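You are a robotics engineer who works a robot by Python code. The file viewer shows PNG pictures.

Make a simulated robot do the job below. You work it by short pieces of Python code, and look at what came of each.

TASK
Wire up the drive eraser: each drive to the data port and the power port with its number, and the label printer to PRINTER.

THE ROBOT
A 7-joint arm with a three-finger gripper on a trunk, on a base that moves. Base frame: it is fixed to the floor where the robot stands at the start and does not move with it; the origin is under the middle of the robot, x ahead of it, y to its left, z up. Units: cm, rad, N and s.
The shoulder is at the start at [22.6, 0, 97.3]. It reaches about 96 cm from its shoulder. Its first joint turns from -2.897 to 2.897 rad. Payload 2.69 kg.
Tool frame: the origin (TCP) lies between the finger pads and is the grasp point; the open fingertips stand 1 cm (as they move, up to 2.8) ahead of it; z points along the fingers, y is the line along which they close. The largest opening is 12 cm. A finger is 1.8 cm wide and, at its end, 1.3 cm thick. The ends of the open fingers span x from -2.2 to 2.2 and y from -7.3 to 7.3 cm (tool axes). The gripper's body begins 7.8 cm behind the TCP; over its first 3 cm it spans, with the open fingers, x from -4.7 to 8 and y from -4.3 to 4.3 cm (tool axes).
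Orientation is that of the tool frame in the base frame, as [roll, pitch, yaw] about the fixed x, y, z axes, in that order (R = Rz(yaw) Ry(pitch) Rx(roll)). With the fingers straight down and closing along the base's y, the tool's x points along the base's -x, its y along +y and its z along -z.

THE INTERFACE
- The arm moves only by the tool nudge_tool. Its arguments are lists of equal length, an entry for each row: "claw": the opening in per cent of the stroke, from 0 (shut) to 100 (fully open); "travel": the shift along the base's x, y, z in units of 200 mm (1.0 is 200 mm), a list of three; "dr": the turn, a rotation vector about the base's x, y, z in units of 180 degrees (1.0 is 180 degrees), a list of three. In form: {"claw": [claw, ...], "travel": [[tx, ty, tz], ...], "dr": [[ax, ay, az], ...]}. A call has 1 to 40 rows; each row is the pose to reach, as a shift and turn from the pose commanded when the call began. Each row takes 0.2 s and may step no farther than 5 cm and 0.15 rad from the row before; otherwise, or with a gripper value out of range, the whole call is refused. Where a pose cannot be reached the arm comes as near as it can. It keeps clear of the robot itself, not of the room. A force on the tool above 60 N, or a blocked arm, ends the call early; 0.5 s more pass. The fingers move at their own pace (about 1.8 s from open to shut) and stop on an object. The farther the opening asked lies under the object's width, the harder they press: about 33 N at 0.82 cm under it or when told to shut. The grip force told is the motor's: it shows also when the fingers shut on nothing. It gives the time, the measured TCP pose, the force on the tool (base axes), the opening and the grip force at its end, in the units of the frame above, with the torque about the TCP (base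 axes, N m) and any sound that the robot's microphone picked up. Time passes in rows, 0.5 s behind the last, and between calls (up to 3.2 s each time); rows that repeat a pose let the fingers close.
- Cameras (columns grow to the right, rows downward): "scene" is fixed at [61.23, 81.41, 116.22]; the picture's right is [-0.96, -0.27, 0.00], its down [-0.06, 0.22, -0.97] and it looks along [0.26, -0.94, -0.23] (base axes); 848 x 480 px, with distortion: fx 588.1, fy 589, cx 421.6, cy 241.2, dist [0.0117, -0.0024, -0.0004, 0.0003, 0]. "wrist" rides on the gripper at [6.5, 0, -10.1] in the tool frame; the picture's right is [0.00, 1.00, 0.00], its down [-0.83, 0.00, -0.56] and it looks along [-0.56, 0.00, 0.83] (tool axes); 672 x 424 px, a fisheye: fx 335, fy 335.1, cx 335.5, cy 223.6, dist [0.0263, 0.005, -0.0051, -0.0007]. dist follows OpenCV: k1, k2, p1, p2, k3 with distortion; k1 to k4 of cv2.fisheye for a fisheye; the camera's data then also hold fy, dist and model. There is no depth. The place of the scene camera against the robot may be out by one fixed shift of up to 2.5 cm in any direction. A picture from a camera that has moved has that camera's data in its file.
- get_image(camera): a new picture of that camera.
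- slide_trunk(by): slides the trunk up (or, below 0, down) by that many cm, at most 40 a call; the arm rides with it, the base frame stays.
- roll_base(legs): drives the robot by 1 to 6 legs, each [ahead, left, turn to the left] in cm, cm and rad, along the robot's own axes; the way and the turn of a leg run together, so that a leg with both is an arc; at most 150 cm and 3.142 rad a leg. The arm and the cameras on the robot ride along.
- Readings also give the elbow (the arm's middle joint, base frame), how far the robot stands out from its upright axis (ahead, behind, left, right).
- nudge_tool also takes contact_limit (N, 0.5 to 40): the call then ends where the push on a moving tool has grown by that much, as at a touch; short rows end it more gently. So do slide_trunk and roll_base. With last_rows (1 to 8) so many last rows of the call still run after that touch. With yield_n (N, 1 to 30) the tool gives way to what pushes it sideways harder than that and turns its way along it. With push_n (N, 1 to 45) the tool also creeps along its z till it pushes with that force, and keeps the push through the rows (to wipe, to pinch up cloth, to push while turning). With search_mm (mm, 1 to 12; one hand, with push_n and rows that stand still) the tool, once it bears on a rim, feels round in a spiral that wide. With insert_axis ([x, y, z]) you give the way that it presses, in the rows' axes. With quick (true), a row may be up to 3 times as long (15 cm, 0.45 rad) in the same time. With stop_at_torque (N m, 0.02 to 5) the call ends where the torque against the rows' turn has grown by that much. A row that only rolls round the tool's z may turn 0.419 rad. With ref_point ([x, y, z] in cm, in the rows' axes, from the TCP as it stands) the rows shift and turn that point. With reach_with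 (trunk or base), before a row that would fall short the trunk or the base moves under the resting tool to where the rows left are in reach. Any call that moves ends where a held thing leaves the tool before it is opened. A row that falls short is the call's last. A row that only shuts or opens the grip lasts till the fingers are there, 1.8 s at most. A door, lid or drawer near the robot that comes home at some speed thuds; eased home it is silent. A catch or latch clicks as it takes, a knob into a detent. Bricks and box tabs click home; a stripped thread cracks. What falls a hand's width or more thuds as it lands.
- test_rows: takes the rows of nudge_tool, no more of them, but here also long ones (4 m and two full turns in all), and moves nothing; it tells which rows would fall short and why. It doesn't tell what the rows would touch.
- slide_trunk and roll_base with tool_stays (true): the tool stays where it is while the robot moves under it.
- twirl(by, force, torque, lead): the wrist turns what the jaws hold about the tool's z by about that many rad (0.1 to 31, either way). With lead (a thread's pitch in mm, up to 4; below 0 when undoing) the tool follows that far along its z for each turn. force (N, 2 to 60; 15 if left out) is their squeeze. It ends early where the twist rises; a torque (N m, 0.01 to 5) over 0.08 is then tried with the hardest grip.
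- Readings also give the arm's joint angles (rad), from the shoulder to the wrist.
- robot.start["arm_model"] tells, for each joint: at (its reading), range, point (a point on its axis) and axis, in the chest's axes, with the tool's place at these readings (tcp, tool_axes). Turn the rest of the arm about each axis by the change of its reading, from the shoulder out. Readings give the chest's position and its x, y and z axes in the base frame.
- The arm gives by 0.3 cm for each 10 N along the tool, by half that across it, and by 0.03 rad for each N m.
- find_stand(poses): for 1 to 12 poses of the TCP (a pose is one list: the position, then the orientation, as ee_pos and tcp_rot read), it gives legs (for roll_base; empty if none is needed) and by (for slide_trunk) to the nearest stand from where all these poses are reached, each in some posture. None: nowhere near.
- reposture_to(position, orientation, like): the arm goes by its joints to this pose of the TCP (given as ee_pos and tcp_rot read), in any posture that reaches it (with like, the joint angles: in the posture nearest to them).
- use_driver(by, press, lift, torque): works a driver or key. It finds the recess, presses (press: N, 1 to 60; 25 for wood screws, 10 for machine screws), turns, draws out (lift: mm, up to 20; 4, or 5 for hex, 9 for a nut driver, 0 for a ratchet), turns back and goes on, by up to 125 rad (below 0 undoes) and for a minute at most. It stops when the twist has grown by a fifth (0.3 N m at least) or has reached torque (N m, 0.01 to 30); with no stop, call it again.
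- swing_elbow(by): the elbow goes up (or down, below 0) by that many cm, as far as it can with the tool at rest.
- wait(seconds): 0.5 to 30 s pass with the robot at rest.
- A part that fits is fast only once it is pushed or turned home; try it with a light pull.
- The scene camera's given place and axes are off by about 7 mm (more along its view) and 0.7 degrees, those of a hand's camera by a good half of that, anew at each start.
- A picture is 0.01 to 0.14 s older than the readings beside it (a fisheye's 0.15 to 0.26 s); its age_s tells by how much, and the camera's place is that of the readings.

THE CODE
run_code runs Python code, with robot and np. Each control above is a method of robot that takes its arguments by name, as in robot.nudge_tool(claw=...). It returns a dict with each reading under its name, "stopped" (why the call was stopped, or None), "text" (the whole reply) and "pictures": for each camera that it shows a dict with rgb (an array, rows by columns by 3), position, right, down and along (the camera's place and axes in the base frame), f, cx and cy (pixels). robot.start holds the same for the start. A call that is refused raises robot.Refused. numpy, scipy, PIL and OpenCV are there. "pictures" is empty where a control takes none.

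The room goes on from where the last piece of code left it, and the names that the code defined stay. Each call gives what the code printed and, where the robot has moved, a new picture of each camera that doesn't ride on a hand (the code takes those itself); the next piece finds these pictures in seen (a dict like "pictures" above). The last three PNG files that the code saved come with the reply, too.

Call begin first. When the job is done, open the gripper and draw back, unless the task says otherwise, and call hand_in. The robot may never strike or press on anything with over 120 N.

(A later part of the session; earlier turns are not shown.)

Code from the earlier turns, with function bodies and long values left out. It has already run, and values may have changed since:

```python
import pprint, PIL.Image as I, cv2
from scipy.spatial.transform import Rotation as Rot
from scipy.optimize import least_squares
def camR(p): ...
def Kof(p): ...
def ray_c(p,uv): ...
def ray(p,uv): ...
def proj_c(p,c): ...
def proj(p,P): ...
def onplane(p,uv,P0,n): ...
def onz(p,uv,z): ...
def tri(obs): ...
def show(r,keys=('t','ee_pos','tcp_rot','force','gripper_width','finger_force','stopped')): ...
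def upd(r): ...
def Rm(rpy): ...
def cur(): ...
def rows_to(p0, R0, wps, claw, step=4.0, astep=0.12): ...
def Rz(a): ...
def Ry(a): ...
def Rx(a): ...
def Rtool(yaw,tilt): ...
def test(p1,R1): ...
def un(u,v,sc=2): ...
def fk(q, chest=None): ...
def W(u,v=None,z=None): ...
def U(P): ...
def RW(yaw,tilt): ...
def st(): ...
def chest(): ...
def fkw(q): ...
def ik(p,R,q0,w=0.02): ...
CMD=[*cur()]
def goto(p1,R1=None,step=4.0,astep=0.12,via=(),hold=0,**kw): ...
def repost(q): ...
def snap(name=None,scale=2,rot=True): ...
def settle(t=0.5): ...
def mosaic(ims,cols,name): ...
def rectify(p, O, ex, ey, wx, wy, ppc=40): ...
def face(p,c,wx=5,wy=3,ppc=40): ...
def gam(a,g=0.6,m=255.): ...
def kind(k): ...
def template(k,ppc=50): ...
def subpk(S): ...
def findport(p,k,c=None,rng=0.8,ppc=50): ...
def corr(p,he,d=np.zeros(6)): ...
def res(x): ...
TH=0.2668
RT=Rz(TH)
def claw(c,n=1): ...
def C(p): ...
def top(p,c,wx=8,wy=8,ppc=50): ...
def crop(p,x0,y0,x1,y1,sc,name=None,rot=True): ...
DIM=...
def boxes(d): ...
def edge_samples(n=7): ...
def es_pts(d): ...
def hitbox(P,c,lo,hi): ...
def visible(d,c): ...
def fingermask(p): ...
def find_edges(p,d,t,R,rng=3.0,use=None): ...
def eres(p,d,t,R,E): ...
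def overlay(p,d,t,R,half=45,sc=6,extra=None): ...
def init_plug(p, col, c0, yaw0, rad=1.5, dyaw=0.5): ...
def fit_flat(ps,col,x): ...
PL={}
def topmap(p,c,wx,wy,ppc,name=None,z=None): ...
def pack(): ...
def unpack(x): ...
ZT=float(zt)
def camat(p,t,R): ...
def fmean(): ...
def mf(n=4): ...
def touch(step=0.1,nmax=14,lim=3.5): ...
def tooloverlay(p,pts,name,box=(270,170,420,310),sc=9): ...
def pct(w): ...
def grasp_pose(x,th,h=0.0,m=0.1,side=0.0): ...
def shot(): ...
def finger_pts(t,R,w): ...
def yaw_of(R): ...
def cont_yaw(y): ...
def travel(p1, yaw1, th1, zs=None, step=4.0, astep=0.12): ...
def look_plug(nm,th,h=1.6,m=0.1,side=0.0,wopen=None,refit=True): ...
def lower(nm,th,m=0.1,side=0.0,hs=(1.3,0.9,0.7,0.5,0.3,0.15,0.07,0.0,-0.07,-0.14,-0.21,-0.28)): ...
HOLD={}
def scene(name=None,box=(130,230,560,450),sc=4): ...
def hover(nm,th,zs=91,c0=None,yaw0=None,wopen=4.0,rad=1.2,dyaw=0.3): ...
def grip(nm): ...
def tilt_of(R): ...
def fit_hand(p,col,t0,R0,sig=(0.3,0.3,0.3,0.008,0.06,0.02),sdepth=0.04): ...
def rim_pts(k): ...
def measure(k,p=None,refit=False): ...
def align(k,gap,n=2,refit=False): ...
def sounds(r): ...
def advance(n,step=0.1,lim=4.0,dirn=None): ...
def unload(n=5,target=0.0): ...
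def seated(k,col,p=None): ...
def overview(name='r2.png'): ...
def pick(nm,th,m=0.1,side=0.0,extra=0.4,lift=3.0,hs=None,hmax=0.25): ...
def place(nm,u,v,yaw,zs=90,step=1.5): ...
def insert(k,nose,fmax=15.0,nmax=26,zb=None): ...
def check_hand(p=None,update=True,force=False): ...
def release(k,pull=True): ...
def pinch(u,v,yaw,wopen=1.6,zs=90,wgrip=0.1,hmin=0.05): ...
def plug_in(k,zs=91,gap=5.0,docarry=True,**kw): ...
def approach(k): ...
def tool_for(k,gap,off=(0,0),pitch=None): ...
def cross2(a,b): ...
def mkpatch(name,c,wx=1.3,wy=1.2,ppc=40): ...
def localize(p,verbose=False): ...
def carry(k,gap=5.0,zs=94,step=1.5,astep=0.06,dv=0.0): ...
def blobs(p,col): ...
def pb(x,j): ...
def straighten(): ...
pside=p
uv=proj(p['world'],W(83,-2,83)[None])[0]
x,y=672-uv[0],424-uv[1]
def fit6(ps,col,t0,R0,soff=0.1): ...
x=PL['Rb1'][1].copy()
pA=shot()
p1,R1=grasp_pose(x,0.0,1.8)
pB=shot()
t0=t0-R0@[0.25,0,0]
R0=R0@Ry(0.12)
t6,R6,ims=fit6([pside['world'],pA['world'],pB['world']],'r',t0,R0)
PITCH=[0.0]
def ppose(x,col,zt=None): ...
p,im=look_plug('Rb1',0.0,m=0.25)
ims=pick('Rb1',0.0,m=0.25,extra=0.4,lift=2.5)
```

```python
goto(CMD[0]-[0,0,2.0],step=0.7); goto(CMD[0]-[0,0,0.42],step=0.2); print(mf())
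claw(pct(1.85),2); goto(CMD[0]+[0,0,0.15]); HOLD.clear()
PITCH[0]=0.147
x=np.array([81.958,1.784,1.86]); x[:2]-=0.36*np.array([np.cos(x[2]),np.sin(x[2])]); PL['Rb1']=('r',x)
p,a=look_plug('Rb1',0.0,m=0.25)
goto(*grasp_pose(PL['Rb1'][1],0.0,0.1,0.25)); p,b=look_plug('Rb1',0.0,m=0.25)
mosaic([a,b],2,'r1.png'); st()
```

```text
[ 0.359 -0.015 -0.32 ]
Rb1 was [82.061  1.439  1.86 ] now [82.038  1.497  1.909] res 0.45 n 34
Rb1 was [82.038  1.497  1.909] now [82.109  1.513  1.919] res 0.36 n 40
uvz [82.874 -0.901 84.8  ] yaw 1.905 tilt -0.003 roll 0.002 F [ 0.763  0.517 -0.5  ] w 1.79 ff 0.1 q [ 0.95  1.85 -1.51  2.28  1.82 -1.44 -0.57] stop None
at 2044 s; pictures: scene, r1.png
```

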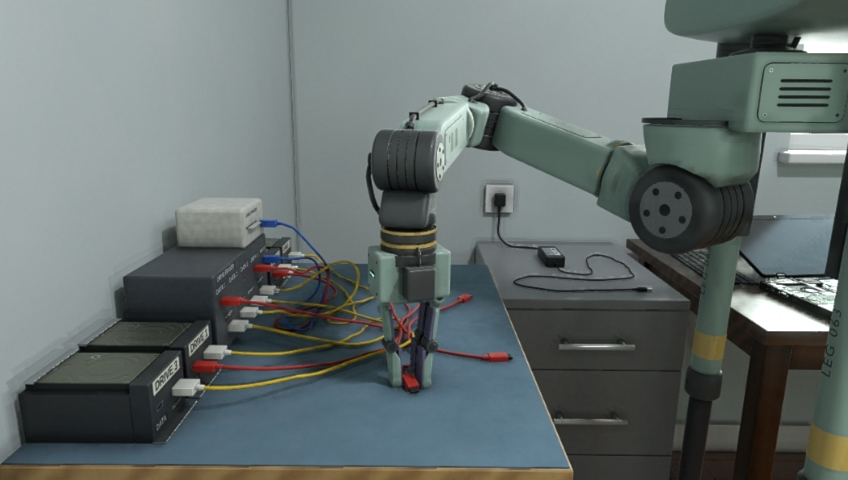

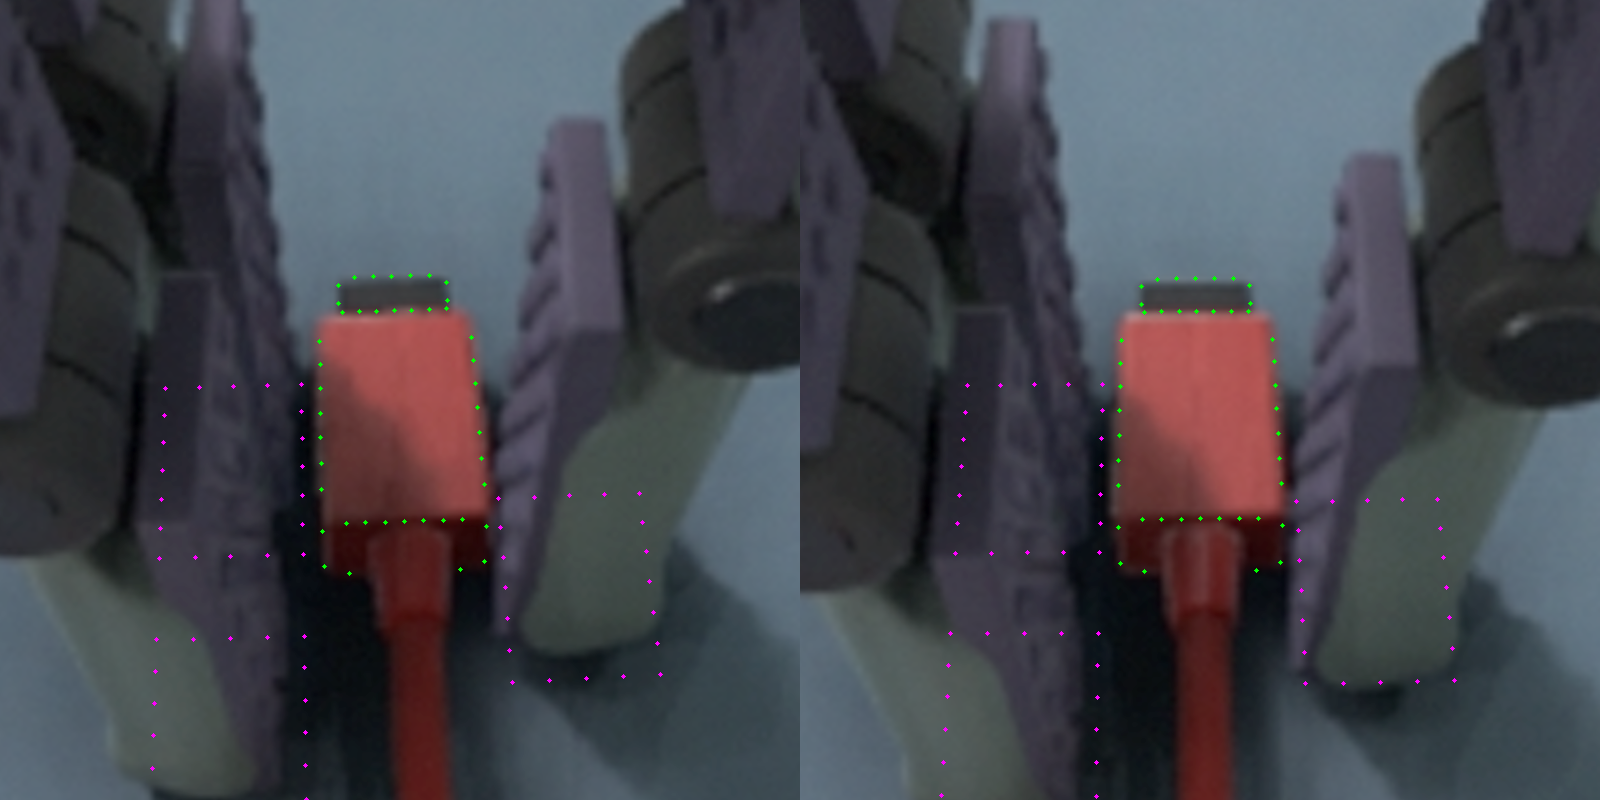

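```python
def fit_pitch(p,col,x,pt):
    d=DIM[col]; y=np.r_[x,pt]
    pose=lambda y:(W(y[0],y[1],ZT+d['H']/2*np.cos(y[3])+max(0,-d['L']*np.sin(y[3]))),Rz(TH+y[2])@Ry(y[3]))
    for rng in (3,2,1.5):
        E=find_edges(p,d,*pose(y),rng); r=least_squares(lambda y:eres(p,d,*pose(y),E),y,loss='cauchy',f_scale=0.5); y=r.x
    print('fit_pitch',y,'res %.2f n %d'%(np.median(abs(r.fun)),len(E))); return y
y=fit_pitch(p,'r',PL['Rb1'][1],0.147); y=fit_pitch(pB,'r',np.array([82.06,1.5,1.89]),0.147)
goto(*grasp_pose(PL['Rb1'][1],0.0,0.12,0.2)); print(mf())
a=grip('Rb1'); y=fit_pitch(shot(),'r',PL['Rb1'][1],0.147)
goto(CMD[0]+[0,0,0.6],step=0.2); goto(CMD[0]+[0,0,2],step=0.5); b=check_hand(); PITCH[0]=0.0
mosaic([a,b],2,'r1.png'); st()
```

```text
fit_pitch [82.118  1.492  1.915  0.178] res 0.21 n 39
fit_pitch [82.029  1.311  1.883  0.181] res 0.17 n 37
[ 0.01  -0.303  0.41 ]
uvz [82.888 -0.739 84.78 ] yaw 1.920 tilt -0.005 roll 0.002 F [ 0.702 -0.088 -0.1  ] w 1.41 ff 30.9 q [ 0.95  1.84 -1.51  2.28  1.82 -1.44 -0.58] stop None
gripped [82.103  1.489  1.909] f [-0.165  0.004 -0.13 ] in tool [-2.512 -0.029  2.363] res 0.33 n 33
fit_pitch [82.106  1.47   1.907  0.182] res 0.14 n 35
in hand shift [-0.016 -0.003 -0.015] rot [-0.003  0.04   0.003] res 0.16 n 32 edges 0.0 0.0 
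uvz [83.022 -0.703 87.7  ] yaw 1.920 tilt -0.005 roll 0.002 F [ 1.052 -0.702 -0.6  ] w 1.41 ff 30.7 q [ 0.96  1.88 -1.44  2.26  1.88 -1.48 -0.6 ] stop None
at 2053 s; pictures: scene, r1.png
```

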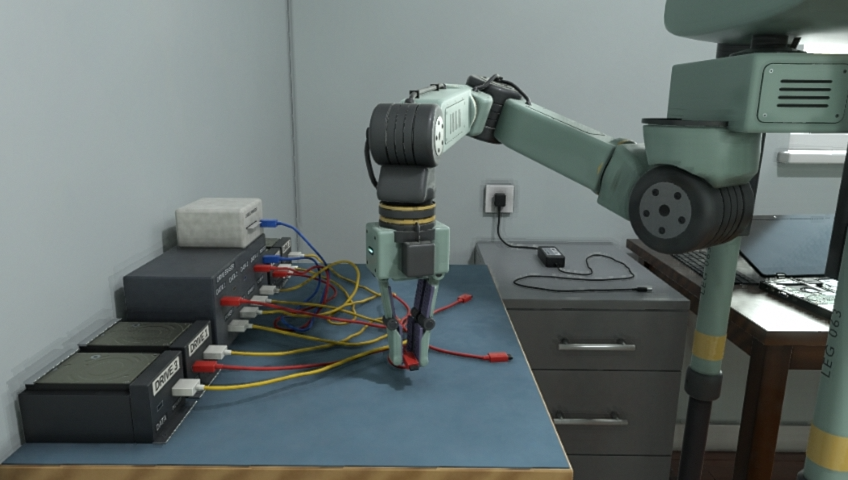

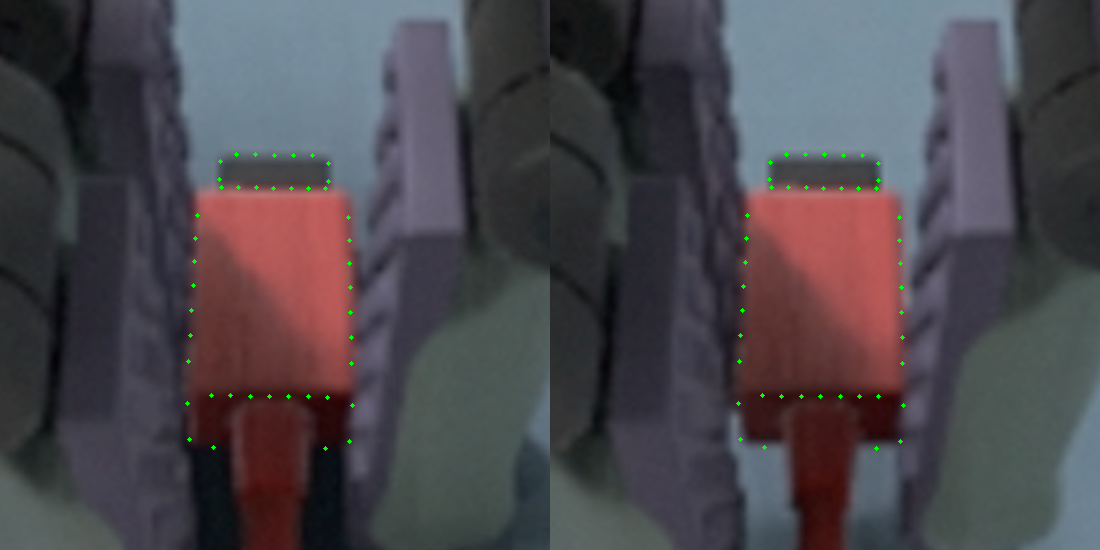

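```python
straighten(); ims=[]
for p,y,t in [(W(85,-3,93),1.6,0.05),(W(90,-10,96),0.9,0.1),(W(95,-18,95),0.2,0.15)]:
    r=goto(p,RW(y,t),step=0.8,astep=0.05); print(mf())
    ims.append(crop(scene(),170,190,540,400,2.3,rot=False))
    if r['stopped'] or 'out of reach' in r['text']: break
check_hand(); carry('Ed3',gap=5,zs=94,step=0.8); ims.append(crop(scene(),170,190,540,400,2.3,rot=False))
im=check_hand(); mosaic(ims,2,'r1.png'); snap('r2.png');
```

```text
yaw in tool -0.007 t [-2.512 -0.032  2.363] -> [-2.512 -0.025  2.363]
[ 0.049 -0.314 -0.17 ]
[-0.22   0.257 -0.22 ]
[ 0.014  0.203 -0.15 ]
in hand shift [-0.025 -0.    -0.019] rot [-0.     0.066 -0.   ] res 0.14 n 30 edges -0.0 -1.1 
uvz [ 98.739 -19.284  94.05 ] yaw 0.005 tilt 0.135 roll 0.008 F [-0.105 -0.386 -1.   ] w 1.41 ff 30.4 q [ 1.16  1.86 -1.42  1.77  1.81 -1.54  0.66] stop None
F [-0.291 -0.117 -0.29 ]
uvz [ 98.851 -19.253  91.39 ] yaw 0.005 tilt 0.139 roll 0.006 F [ 0.728  0.008 -0.2  ] w 1.41 ff 30.9 q [ 1.16  1.84 -1.46  1.8   1.77 -1.5   0.67] stop None
in hand shift [-0.027 -0.005 -0.013] rot [-0.001  0.07  -0.007] res 0.12 n 30 edges 0.0 -0.0
at 2069 s; pictures: scene, r1.png, r2.png
```

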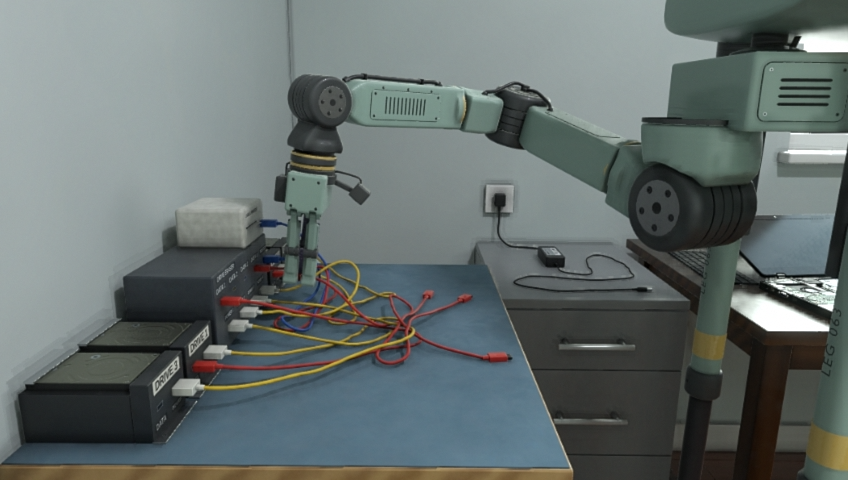

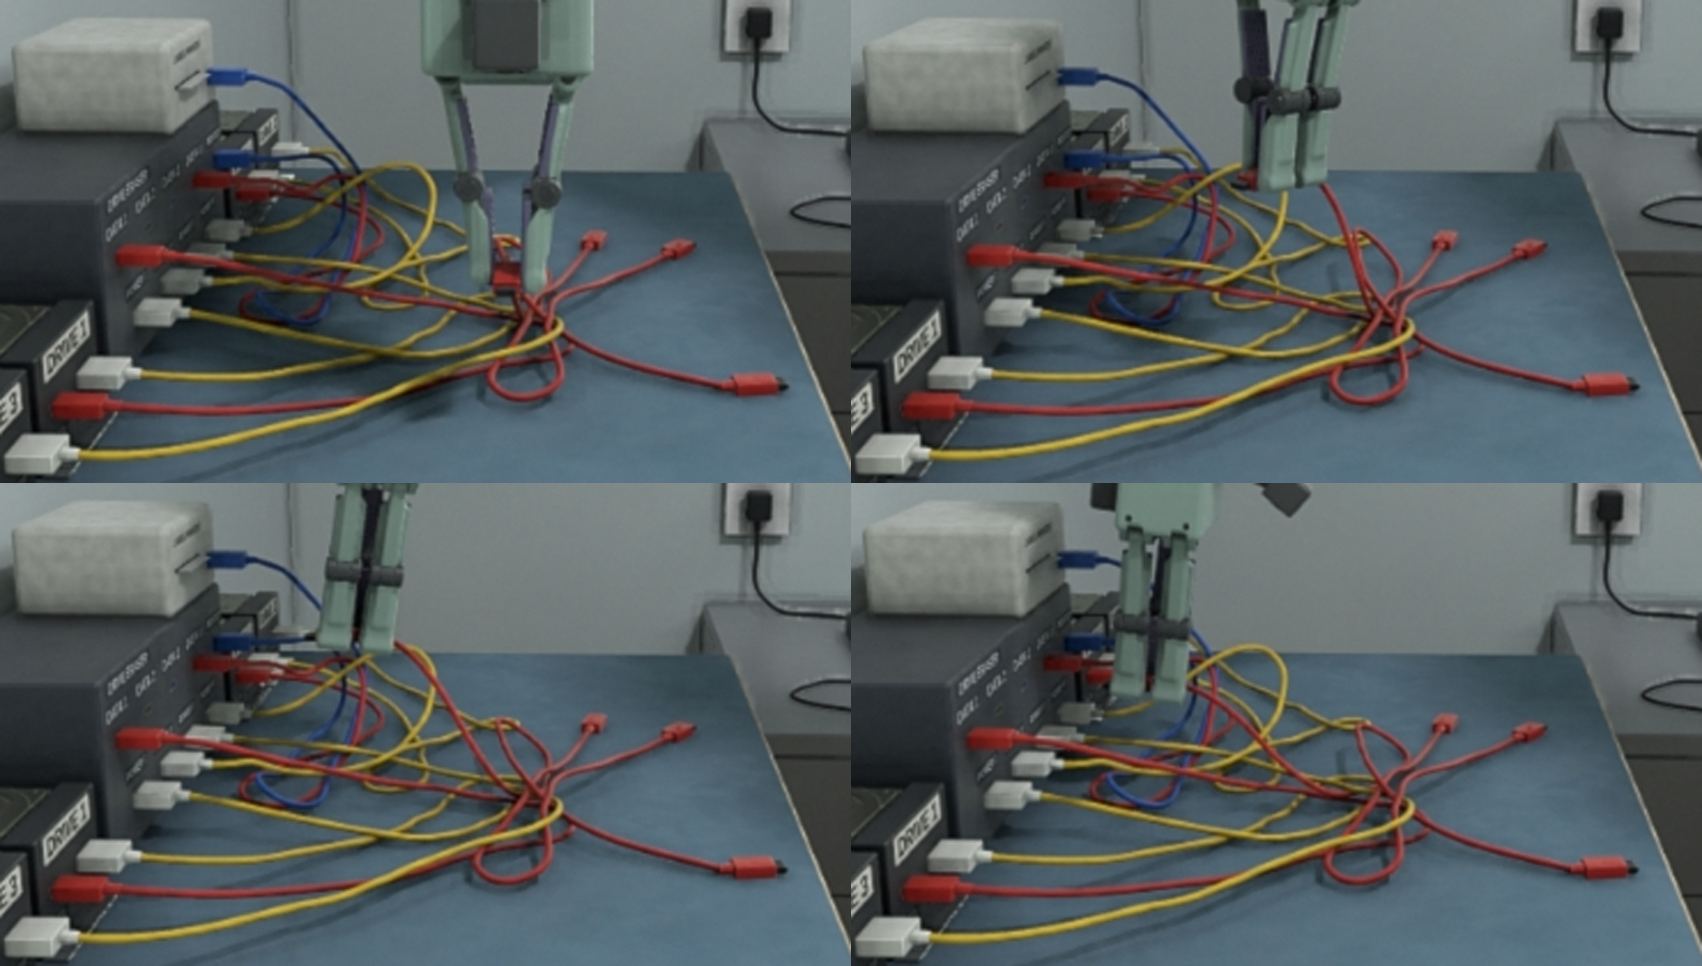

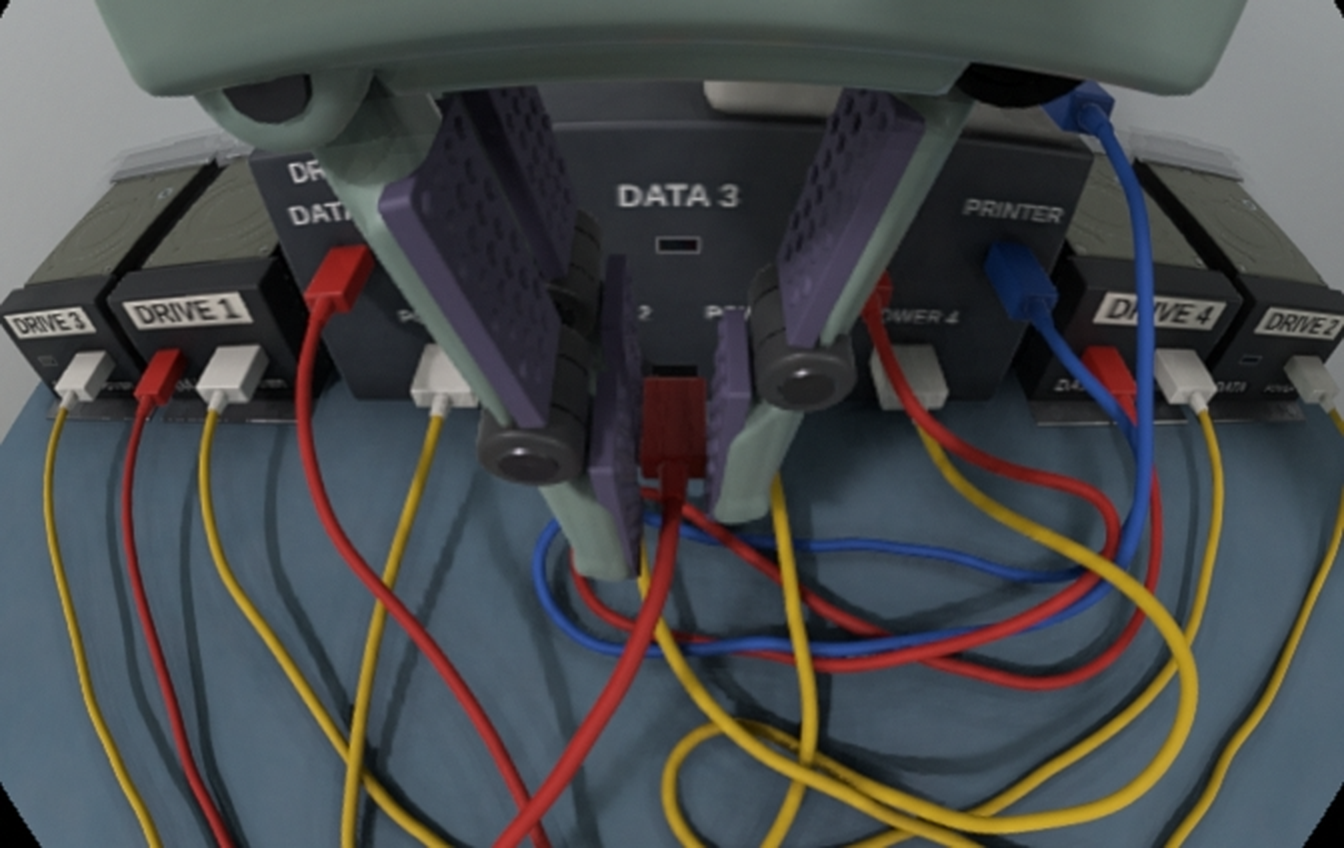

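```python
nose,ims=approach('Ed3'); print(mf()); mosaic(ims,2,'r1.png'); scene('r2.png',box=(170,130,380,330),sc=6);
```

```text
in hand shift [-0.027 -0.016 -0.012] rot [ 0.001  0.065 -0.004] res 0.16 n 32 edges 0.1 -0.2 
  loc Ed3 tEd1 tEd3 tEpr tEp1 tEp4 d [ 0.04  -0.028  0.067] res 0.7
  nose-port [-1.607 -0.037 -0.062] ang [ 0.005  0.002 -0.006] tool-cmd [-0.002 -0.027 -0.055]
  loc tEd1 tEd3 tEd4 tEpr tEp1 tEp4 d [-0.022 -0.06  -0.022] res 1.0
  nose-port [-1.009  0.066  0.023] ang [-0.005  0.003  0.002] tool-cmd [-0.005  0.042 -0.02 ]
  loc tEd1 tEd3 tEd4 tEpr tEp1 tEp4 d [-0.089 -0.065 -0.02 ] res 0.5
  nose-port [-0.366 -0.037  0.026] ang [-0.003 -0.004  0.004] tool-cmd [-0.029 -0.004 -0.007]
  loc tEd1 tEd3 tEd4 tEpr tEp1 tEp4 d [-0.108 -0.044  0.035] res 1.0
  nose-port [-0.172  0.081  0.029] ang [ 0.006 -0.006  0.002] tool-cmd [-0.012  0.058  0.001]
[ 0.233 -0.209 -0.1  ]
at 2075 s; pictures: scene, r1.png, r2.png
```

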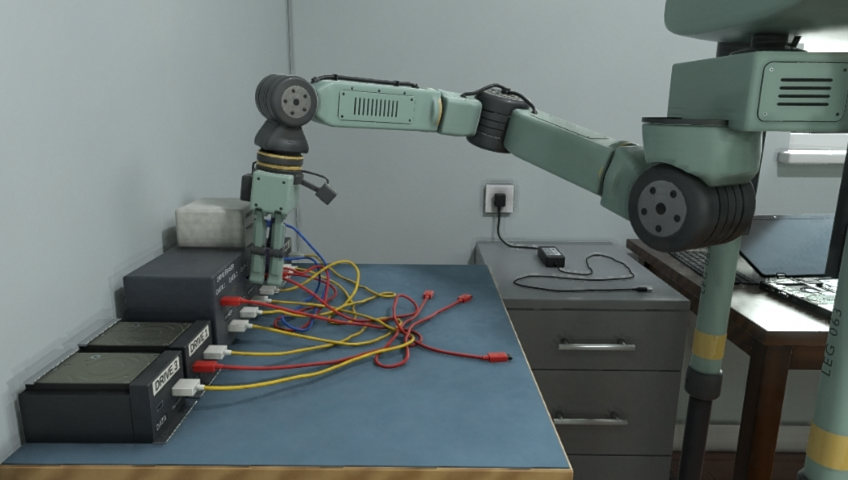

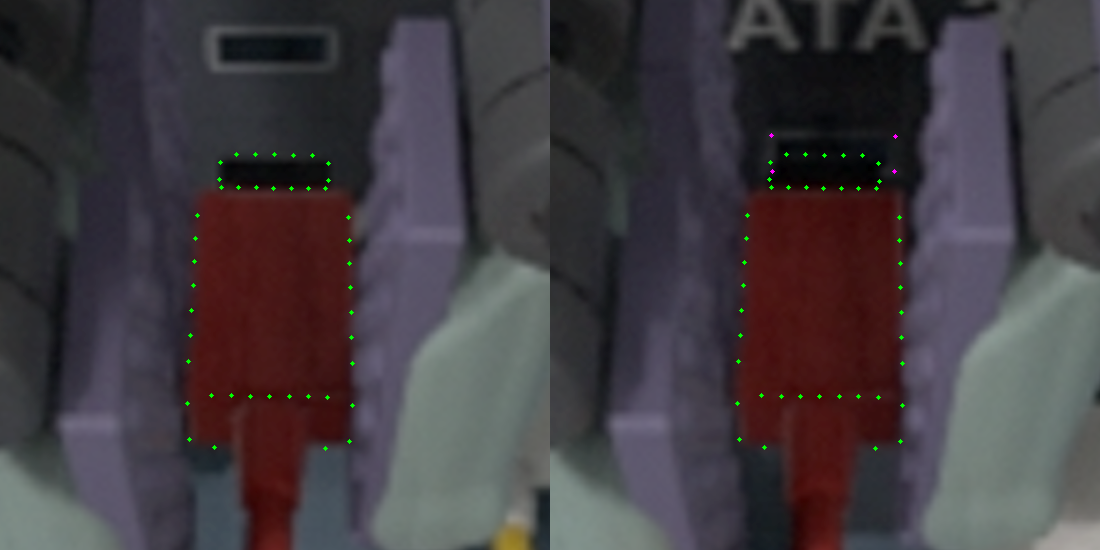

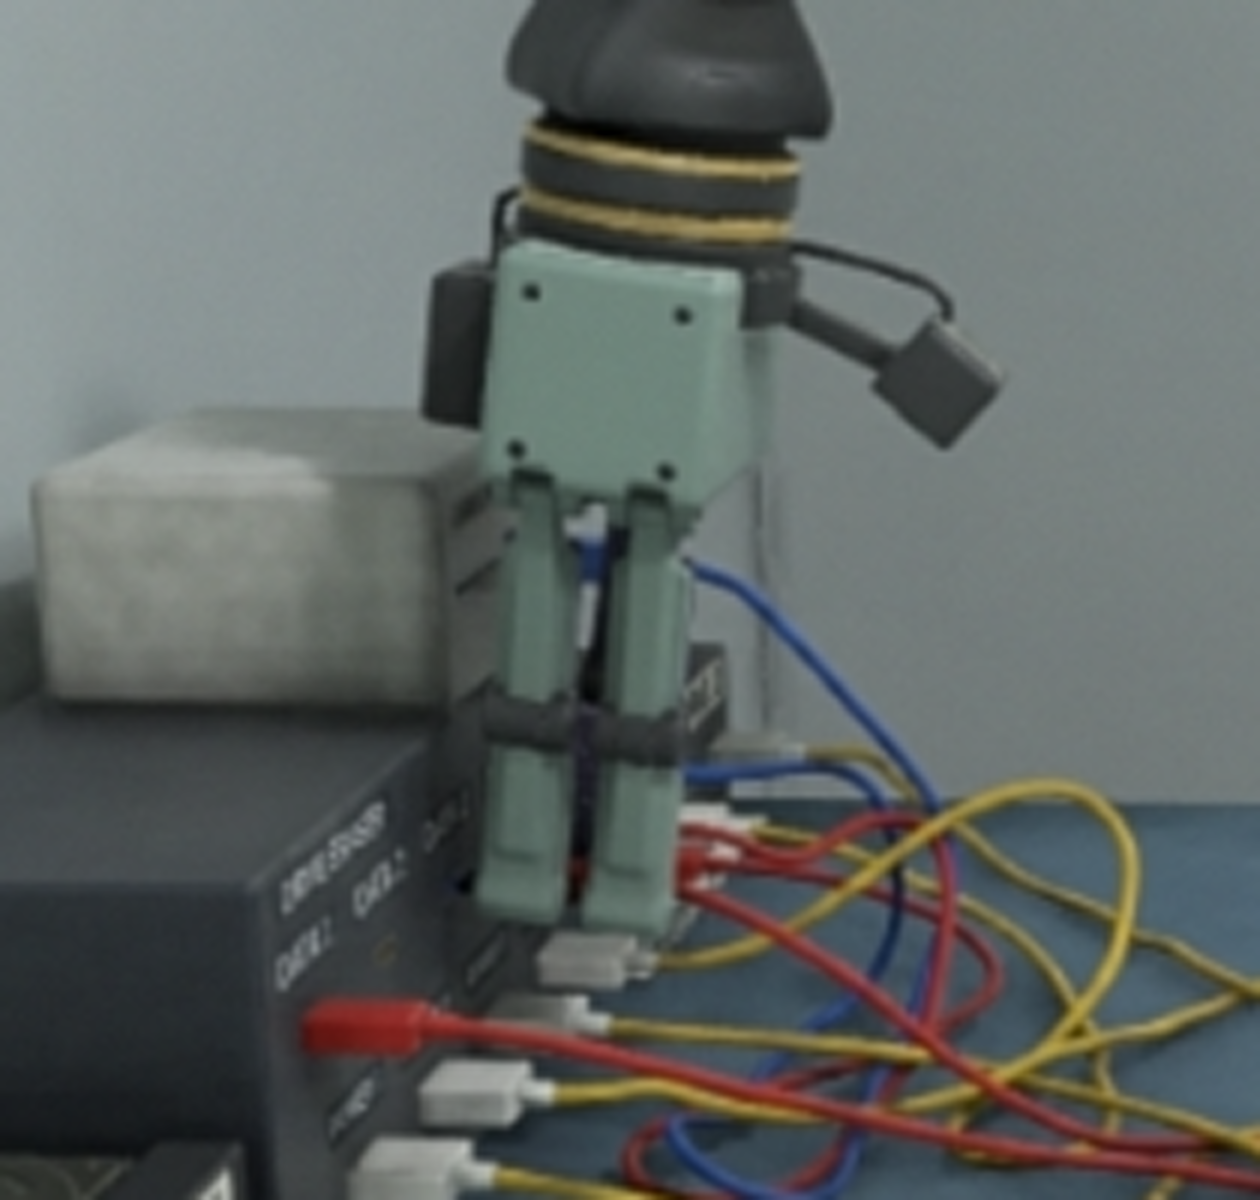

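```python
def finish(k,nose,**kw):
    ok=insert(k,nose,**kw); print('SNAP' if ok else 'NO SNAP'); nose,ang,b,_=measure(k); ims=[b]
    if ok:
        col=HOLD['col']; release(k); ims.append(seated(k,col)); HOLD.clear()
    mosaic(ims,2,'r1.png'); return ok
ok=finish('Ed3',nose)
```

```text
-0.17:(0.4 0.2 0.0) -0.03:(-0.1 0.4 -0.2) 0.04:(0.2 -0.3 -0.1) 0.14:(-1.5 -0.0 -0.1) 0.35:(-2.6 0.1 -0.2) 0.32:(-3.2 -0.0 -0.4) 0.37:(-4.3 -1.0 -0.2) 0.33:(-6.5 -0.6 -0.2) 0.33:(-6.5 -0.6 -0.3) 0.43:(-7.6 -0.1 -0.2) 0.49:(-8.3 -0.5 0.0) 0.45:(-9.5 1.0 -0.1) 0.44:(-11.5 0.1 -0.2) 0.70:(-8.9 -0.1 -0.7) 0.74:(-9.2 1.2 -0.4) 0.88:(-9.2 0.2 -0.4)['heard: snap'] 0.88:(-9.2 0.1 -0.5) 0.93:(-11.5 -0.6 -0.2) 0.96:(-15.7 -0.3 -0.0)
SNAP
  loc tEd1 tEd3 tEd4 tEpr tEp1 d [-0.063 -0.008  0.013] res 1.0
  nose-port [ 0.839  0.016 -0.128] ang [0.005 0.016 0.003] tool-cmd [-0.479  0.039 -0.009]
unloaded [-0.137  1.281 -0.23 ]
pull [ 2.757 -1.179 -0.11 ] moved -0.02 []
re-pressed [-8.779 -1.208  0.23 ] unloaded [-0.622 -0.265 -0.2  ]
uvz [102.736 -19.34   94.45 ] yaw 0.011 tilt 0.144 roll 0.004 F [-0.079 -0.289  0.   ] w 2.03 ff 0.1 q [ 1.06  1.85 -1.45  1.62  1.78 -1.55  0.59] stop None
  loc tEd1 tEd3 tEpr tP1 tP2 d [-0.07   0.029  0.009] res 0.5
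Ed3 body front vs face (u,v) [ 0.028 -0.034] n 26
at 2125 s; pictures: scene, r1.png
```

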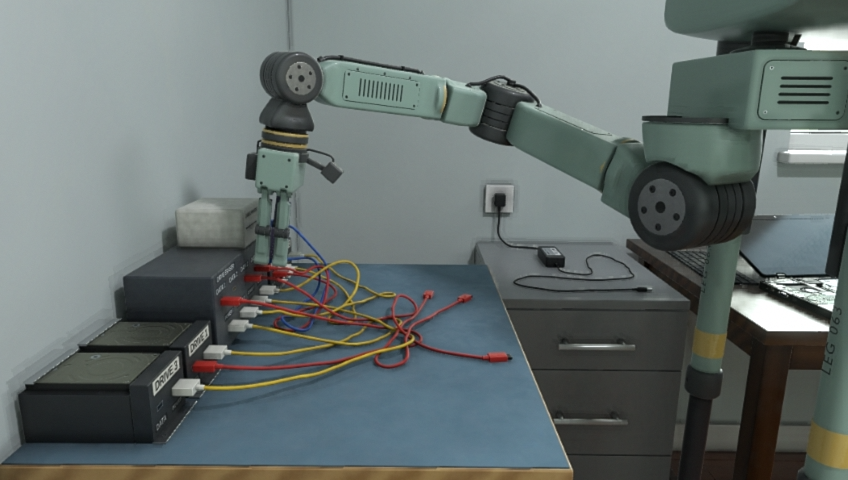

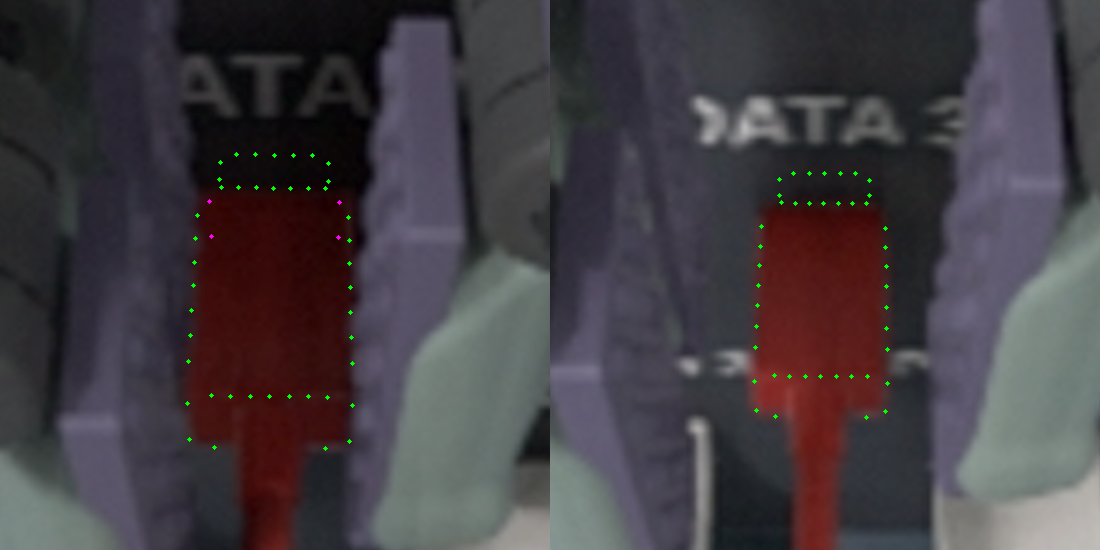

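```python
ps=overview('r2.png'); ims=[]
for (u,v,yaw) in ((84,-17,0.0),(84,-17,1.57)):
    travel(W(u-2.5*np.cos(yaw),v-2.5*np.sin(yaw),92),yaw,0.0,zs=95); p=shot()
    uv=proj(p['world'],W(u,v,83)[None])[0]; x,y=672-uv[0],424-uv[1]
    ims.append(crop(p,int(x-140),int(y-110),int(x+140),int(y+110),3.1))
st(); mosaic(ims,2,'r1.png')
```

```text
uvz [ 84.323 -19.346  91.88 ] yaw 1.572 tilt -0.003 roll 0.002 F [0.439 0.087 0.4  ] w 11.94 ff 0.1 q [ 1.4   1.76 -1.29  2.16  1.88 -1.7  -0.76] stop None
at 2140 s; pictures: scene, r2.png, r1.png
```

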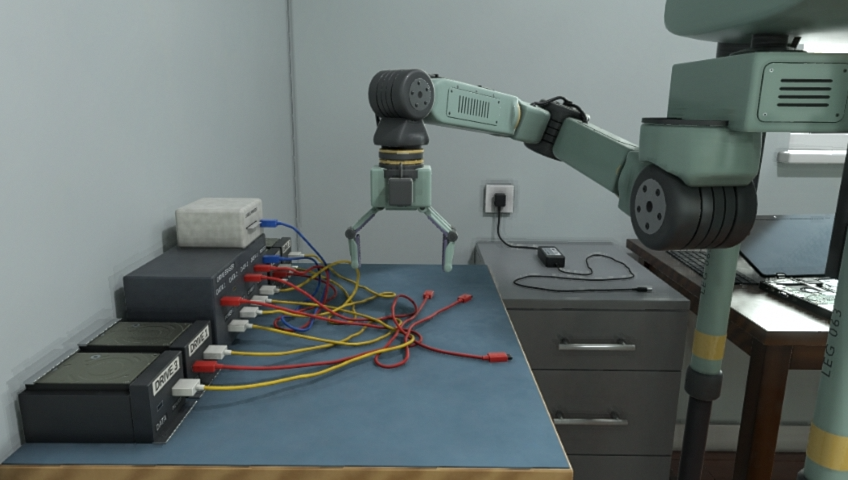

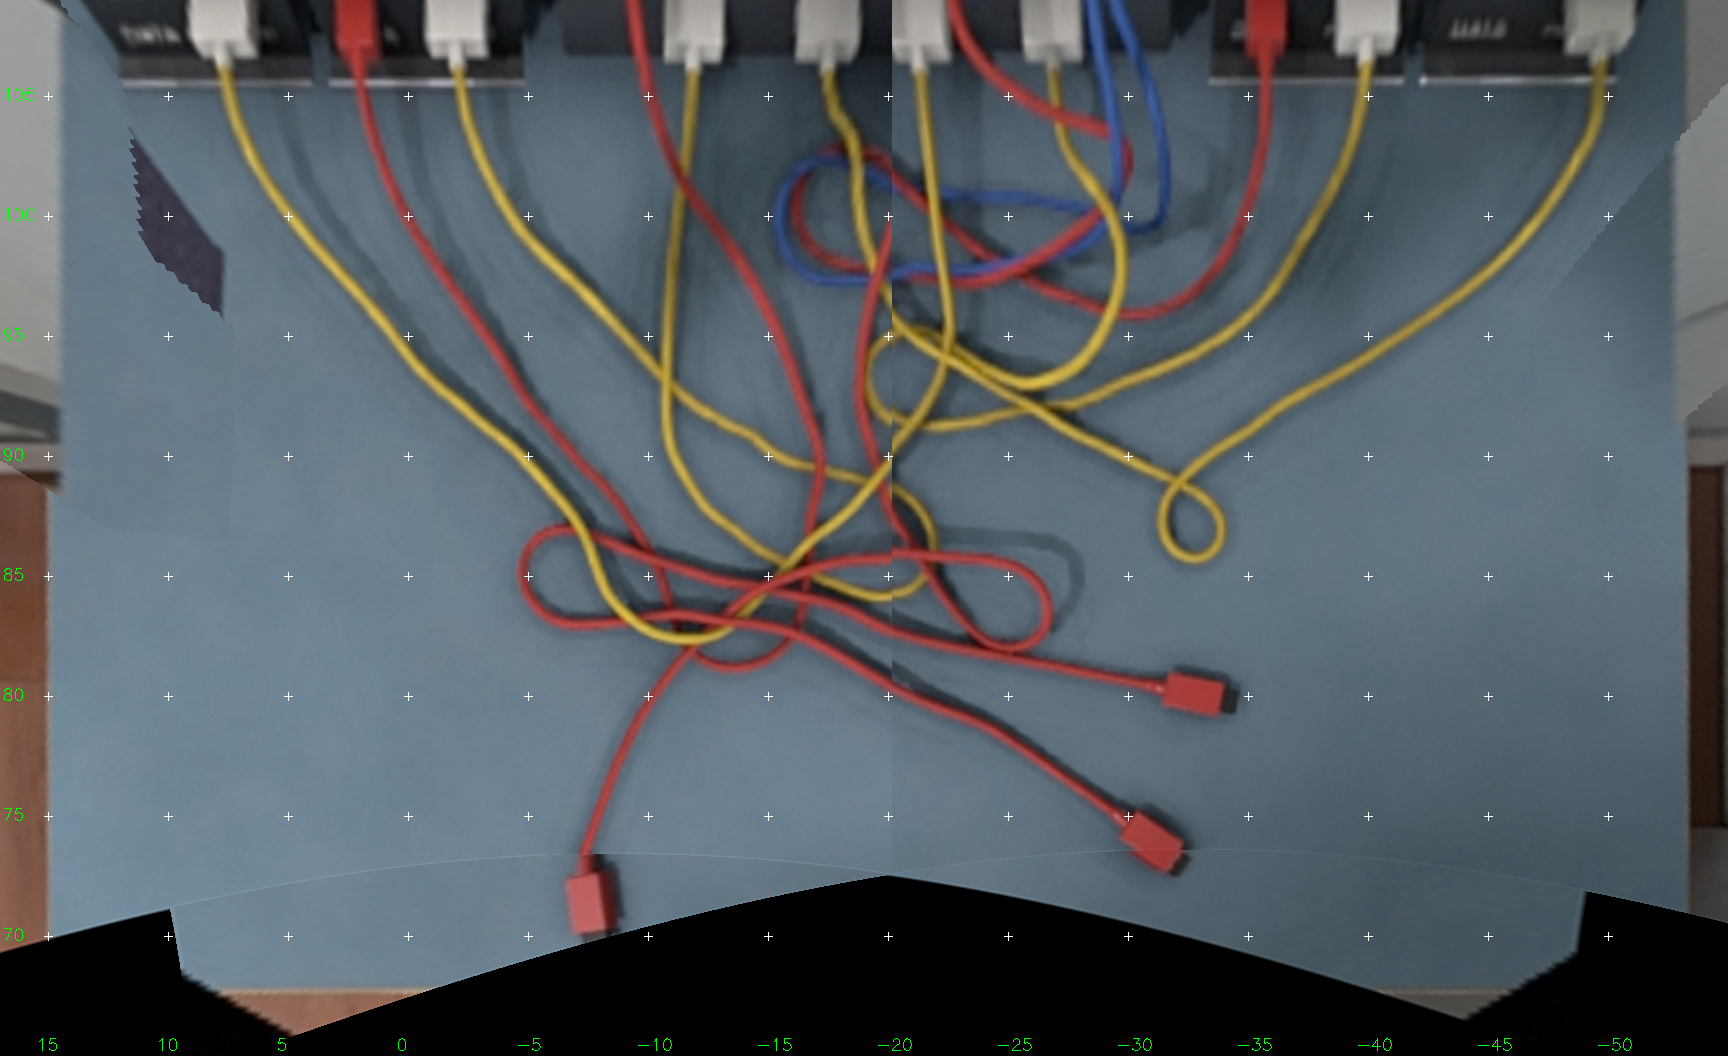

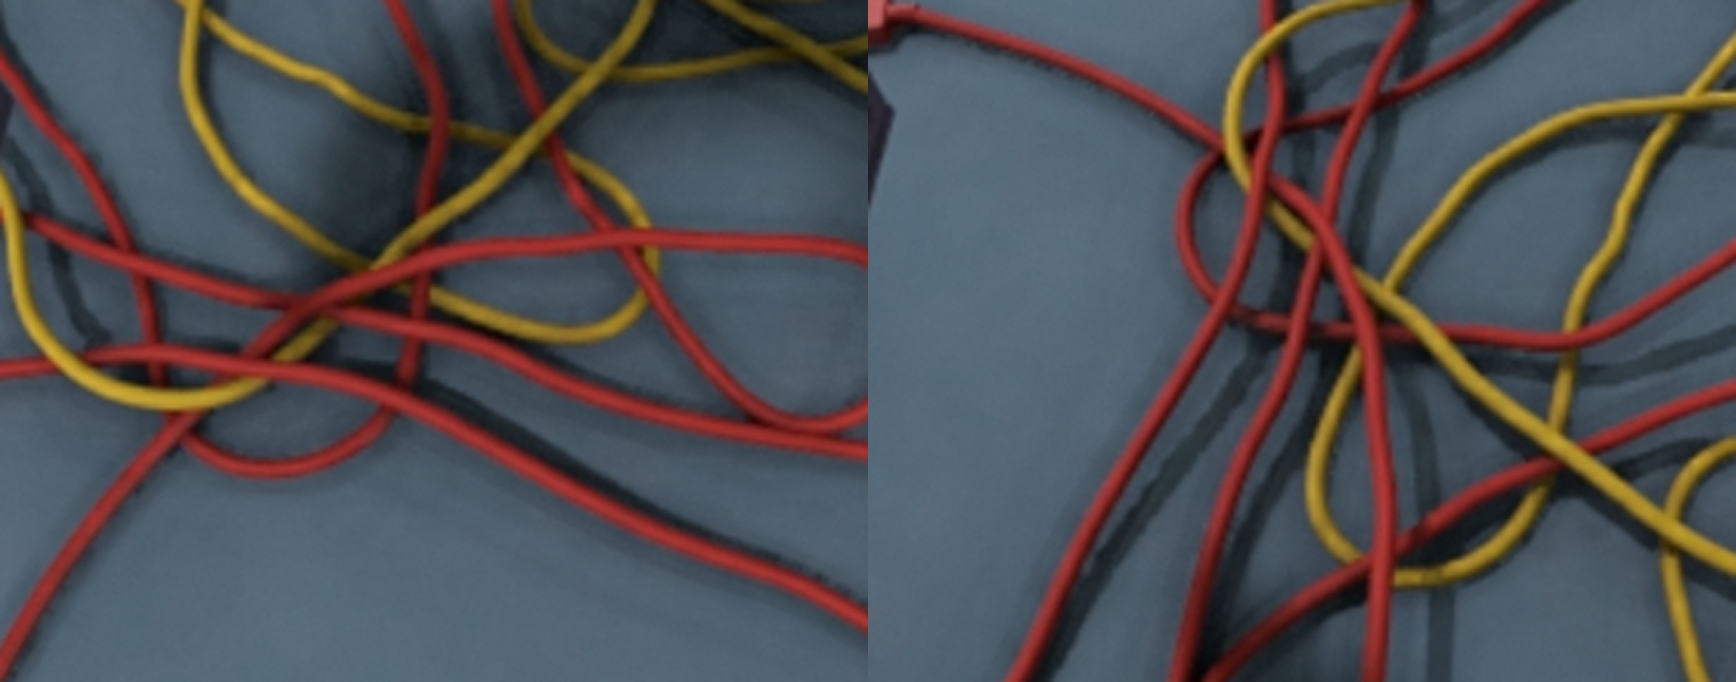

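```python
im=hover('Rc2',0.07,zs=93,c0=(73.9,-31.0),yaw0=-2.1,wopen=4,rad=0.8,dyaw=0.25)
y=fit_pitch(shot(),'r',PL['Rc2'][1],0.02)
I.fromarray(im).save('r1.png')
```

```text
Rc2 guess [ 73.297 -32.032  -2.1  ] init [ 73.185 -32.25   -2.19 ] 0.89 fit [ 73.242 -32.151  -2.176] res 0.22 n 50
Rc2 was [ 73.242 -32.151  -2.176] now [ 73.173 -32.115  -2.191] res 0.30 n 37
uvz [ 74.781 -29.945  86.73 ] yaw -2.177 tilt 0.064 roll -0.002 F [ 0.324 -0.711  0.3  ] w 3.97 ff 0.0 q [ 1.84  1.84 -1.44  2.33  1.83 -1.53  2.69] stop None
fit_pitch [ 73.188 -32.11   -2.194   0.05 ] res 0.23 n 37
at 2154 s; pictures: scene, r1.png
```

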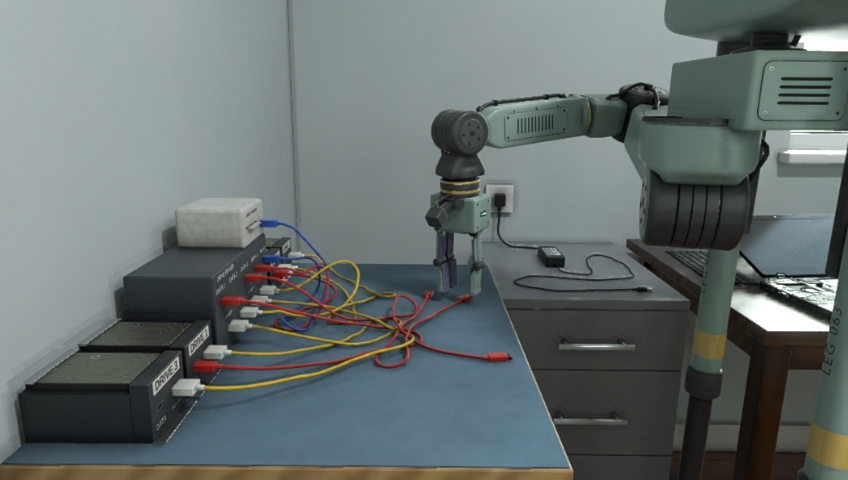

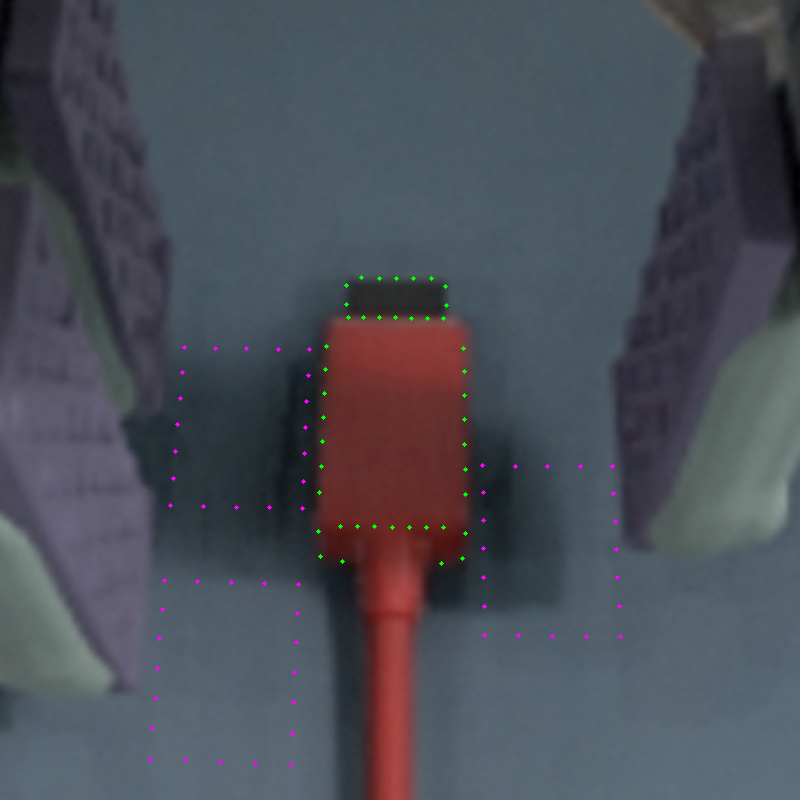

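```python
ims=pick('Rc2',0.07,m=0.1,extra=0.4); mosaic(ims,2,'r1.png')
```

```text
touch at h=-0.07 [-2.177 -1.136  2.97 ]
Rc2 was [ 73.173 -32.115  -2.191] now [ 73.095 -32.081  -2.201] res 0.28 n 39
uvz [ 74.851 -29.954  85.03 ] yaw -2.206 tilt 0.065 roll -0.003 F [-0.053 -0.193 -0.6  ] w 1.4 ff 31.5 q [ 1.83  1.84 -1.5   2.34  1.79 -1.5   2.72] stop None
gripped [ 73.019 -32.119  -2.198] f [-0.012  0.221 -0.01 ] in tool [-2.508 -0.058  2.587] res 0.23 n 36
uvz [ 74.764 -29.93   88.04 ] yaw -2.205 tilt 0.065 roll -0.003 F [-0.105 -0.386  0.7  ] w 1.4 ff 30.9 q [ 1.84  1.87 -1.41  2.32  1.87 -1.54  2.7 ] stop None
in hand shift [-0.009  0.003 -0.012] rot [ 0.001  0.026 -0.008] res 0.11 n 34 edges 0.0 0.0
at 2177 s; pictures: scene, r1.png
```

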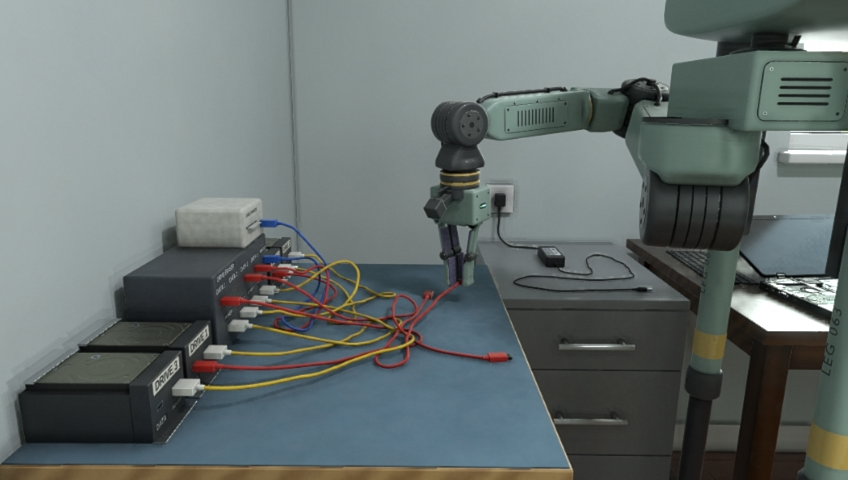

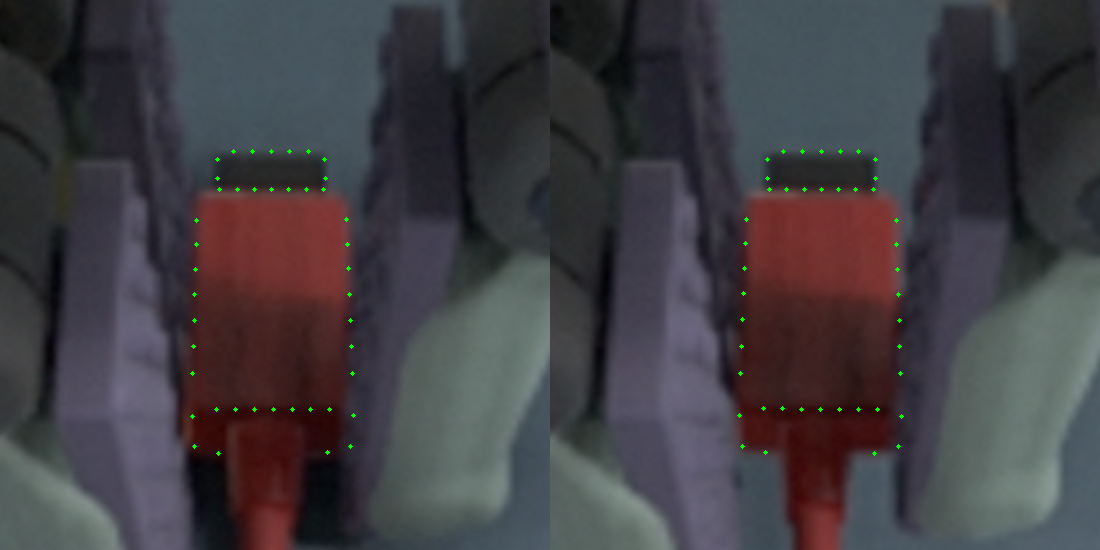

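```python
straighten(); ims=[]
for p,y,t in [(W(78,-27,95),-1.8,0.07),(W(86,-22,99),-1.0,0.07),(W(95,-15,96),-0.2,0.07)]:
    r=goto(p,RW(y,t),step=0.8,astep=0.05); print(mf())
    ims.append(crop(scene(),170,190,540,400,2.3,rot=False))
    if r['stopped'] or 'out of reach' in r['text']: break
check_hand(); carry('Ed2',gap=5,zs=94,step=0.8); ims.append(crop(scene(),170,190,540,400,2.3,rot=False))
im=check_hand(); mosaic(ims,2,'r1.png'); snap('r2.png');
```

```text
yaw in tool -0.000 t [-2.508 -0.055  2.587] -> [-2.508 -0.055  2.587]
[-0.269  0.115 -0.04 ]
[ 0.212  0.056 -0.19 ]
[ 0.136  0.004 -0.2  ]
in hand shift [-0.018 -0.03  -0.007] rot [-0.002  0.043 -0.027] res 0.17 n 25 edges 0.2 -0.4 
uvz [ 99.018 -14.167  93.97 ] yaw 0.028 tilt 0.068 roll -0.003 F [-0.544 -0.473  0.6  ] w 1.46 ff 30.9 q [ 1.    1.74 -1.33  1.74  1.74 -1.73  0.75] stop None
F [ 0.004  0.206 -0.06 ]
uvz [ 98.929 -14.153  91.72 ] yaw 0.028 tilt 0.068 roll -0.003 F [-0.632 -0.035  0.6  ] w 1.46 ff 30.8 q [ 1.01  1.71 -1.37  1.76  1.7  -1.69  0.76] stop None
in hand shift [-0.003  0.005 -0.   ] rot [-0.002  0.021 -0.007] res 0.11 n 26 edges 0.3 0.0
at 2194 s; pictures: scene, r1.png, r2.png
```

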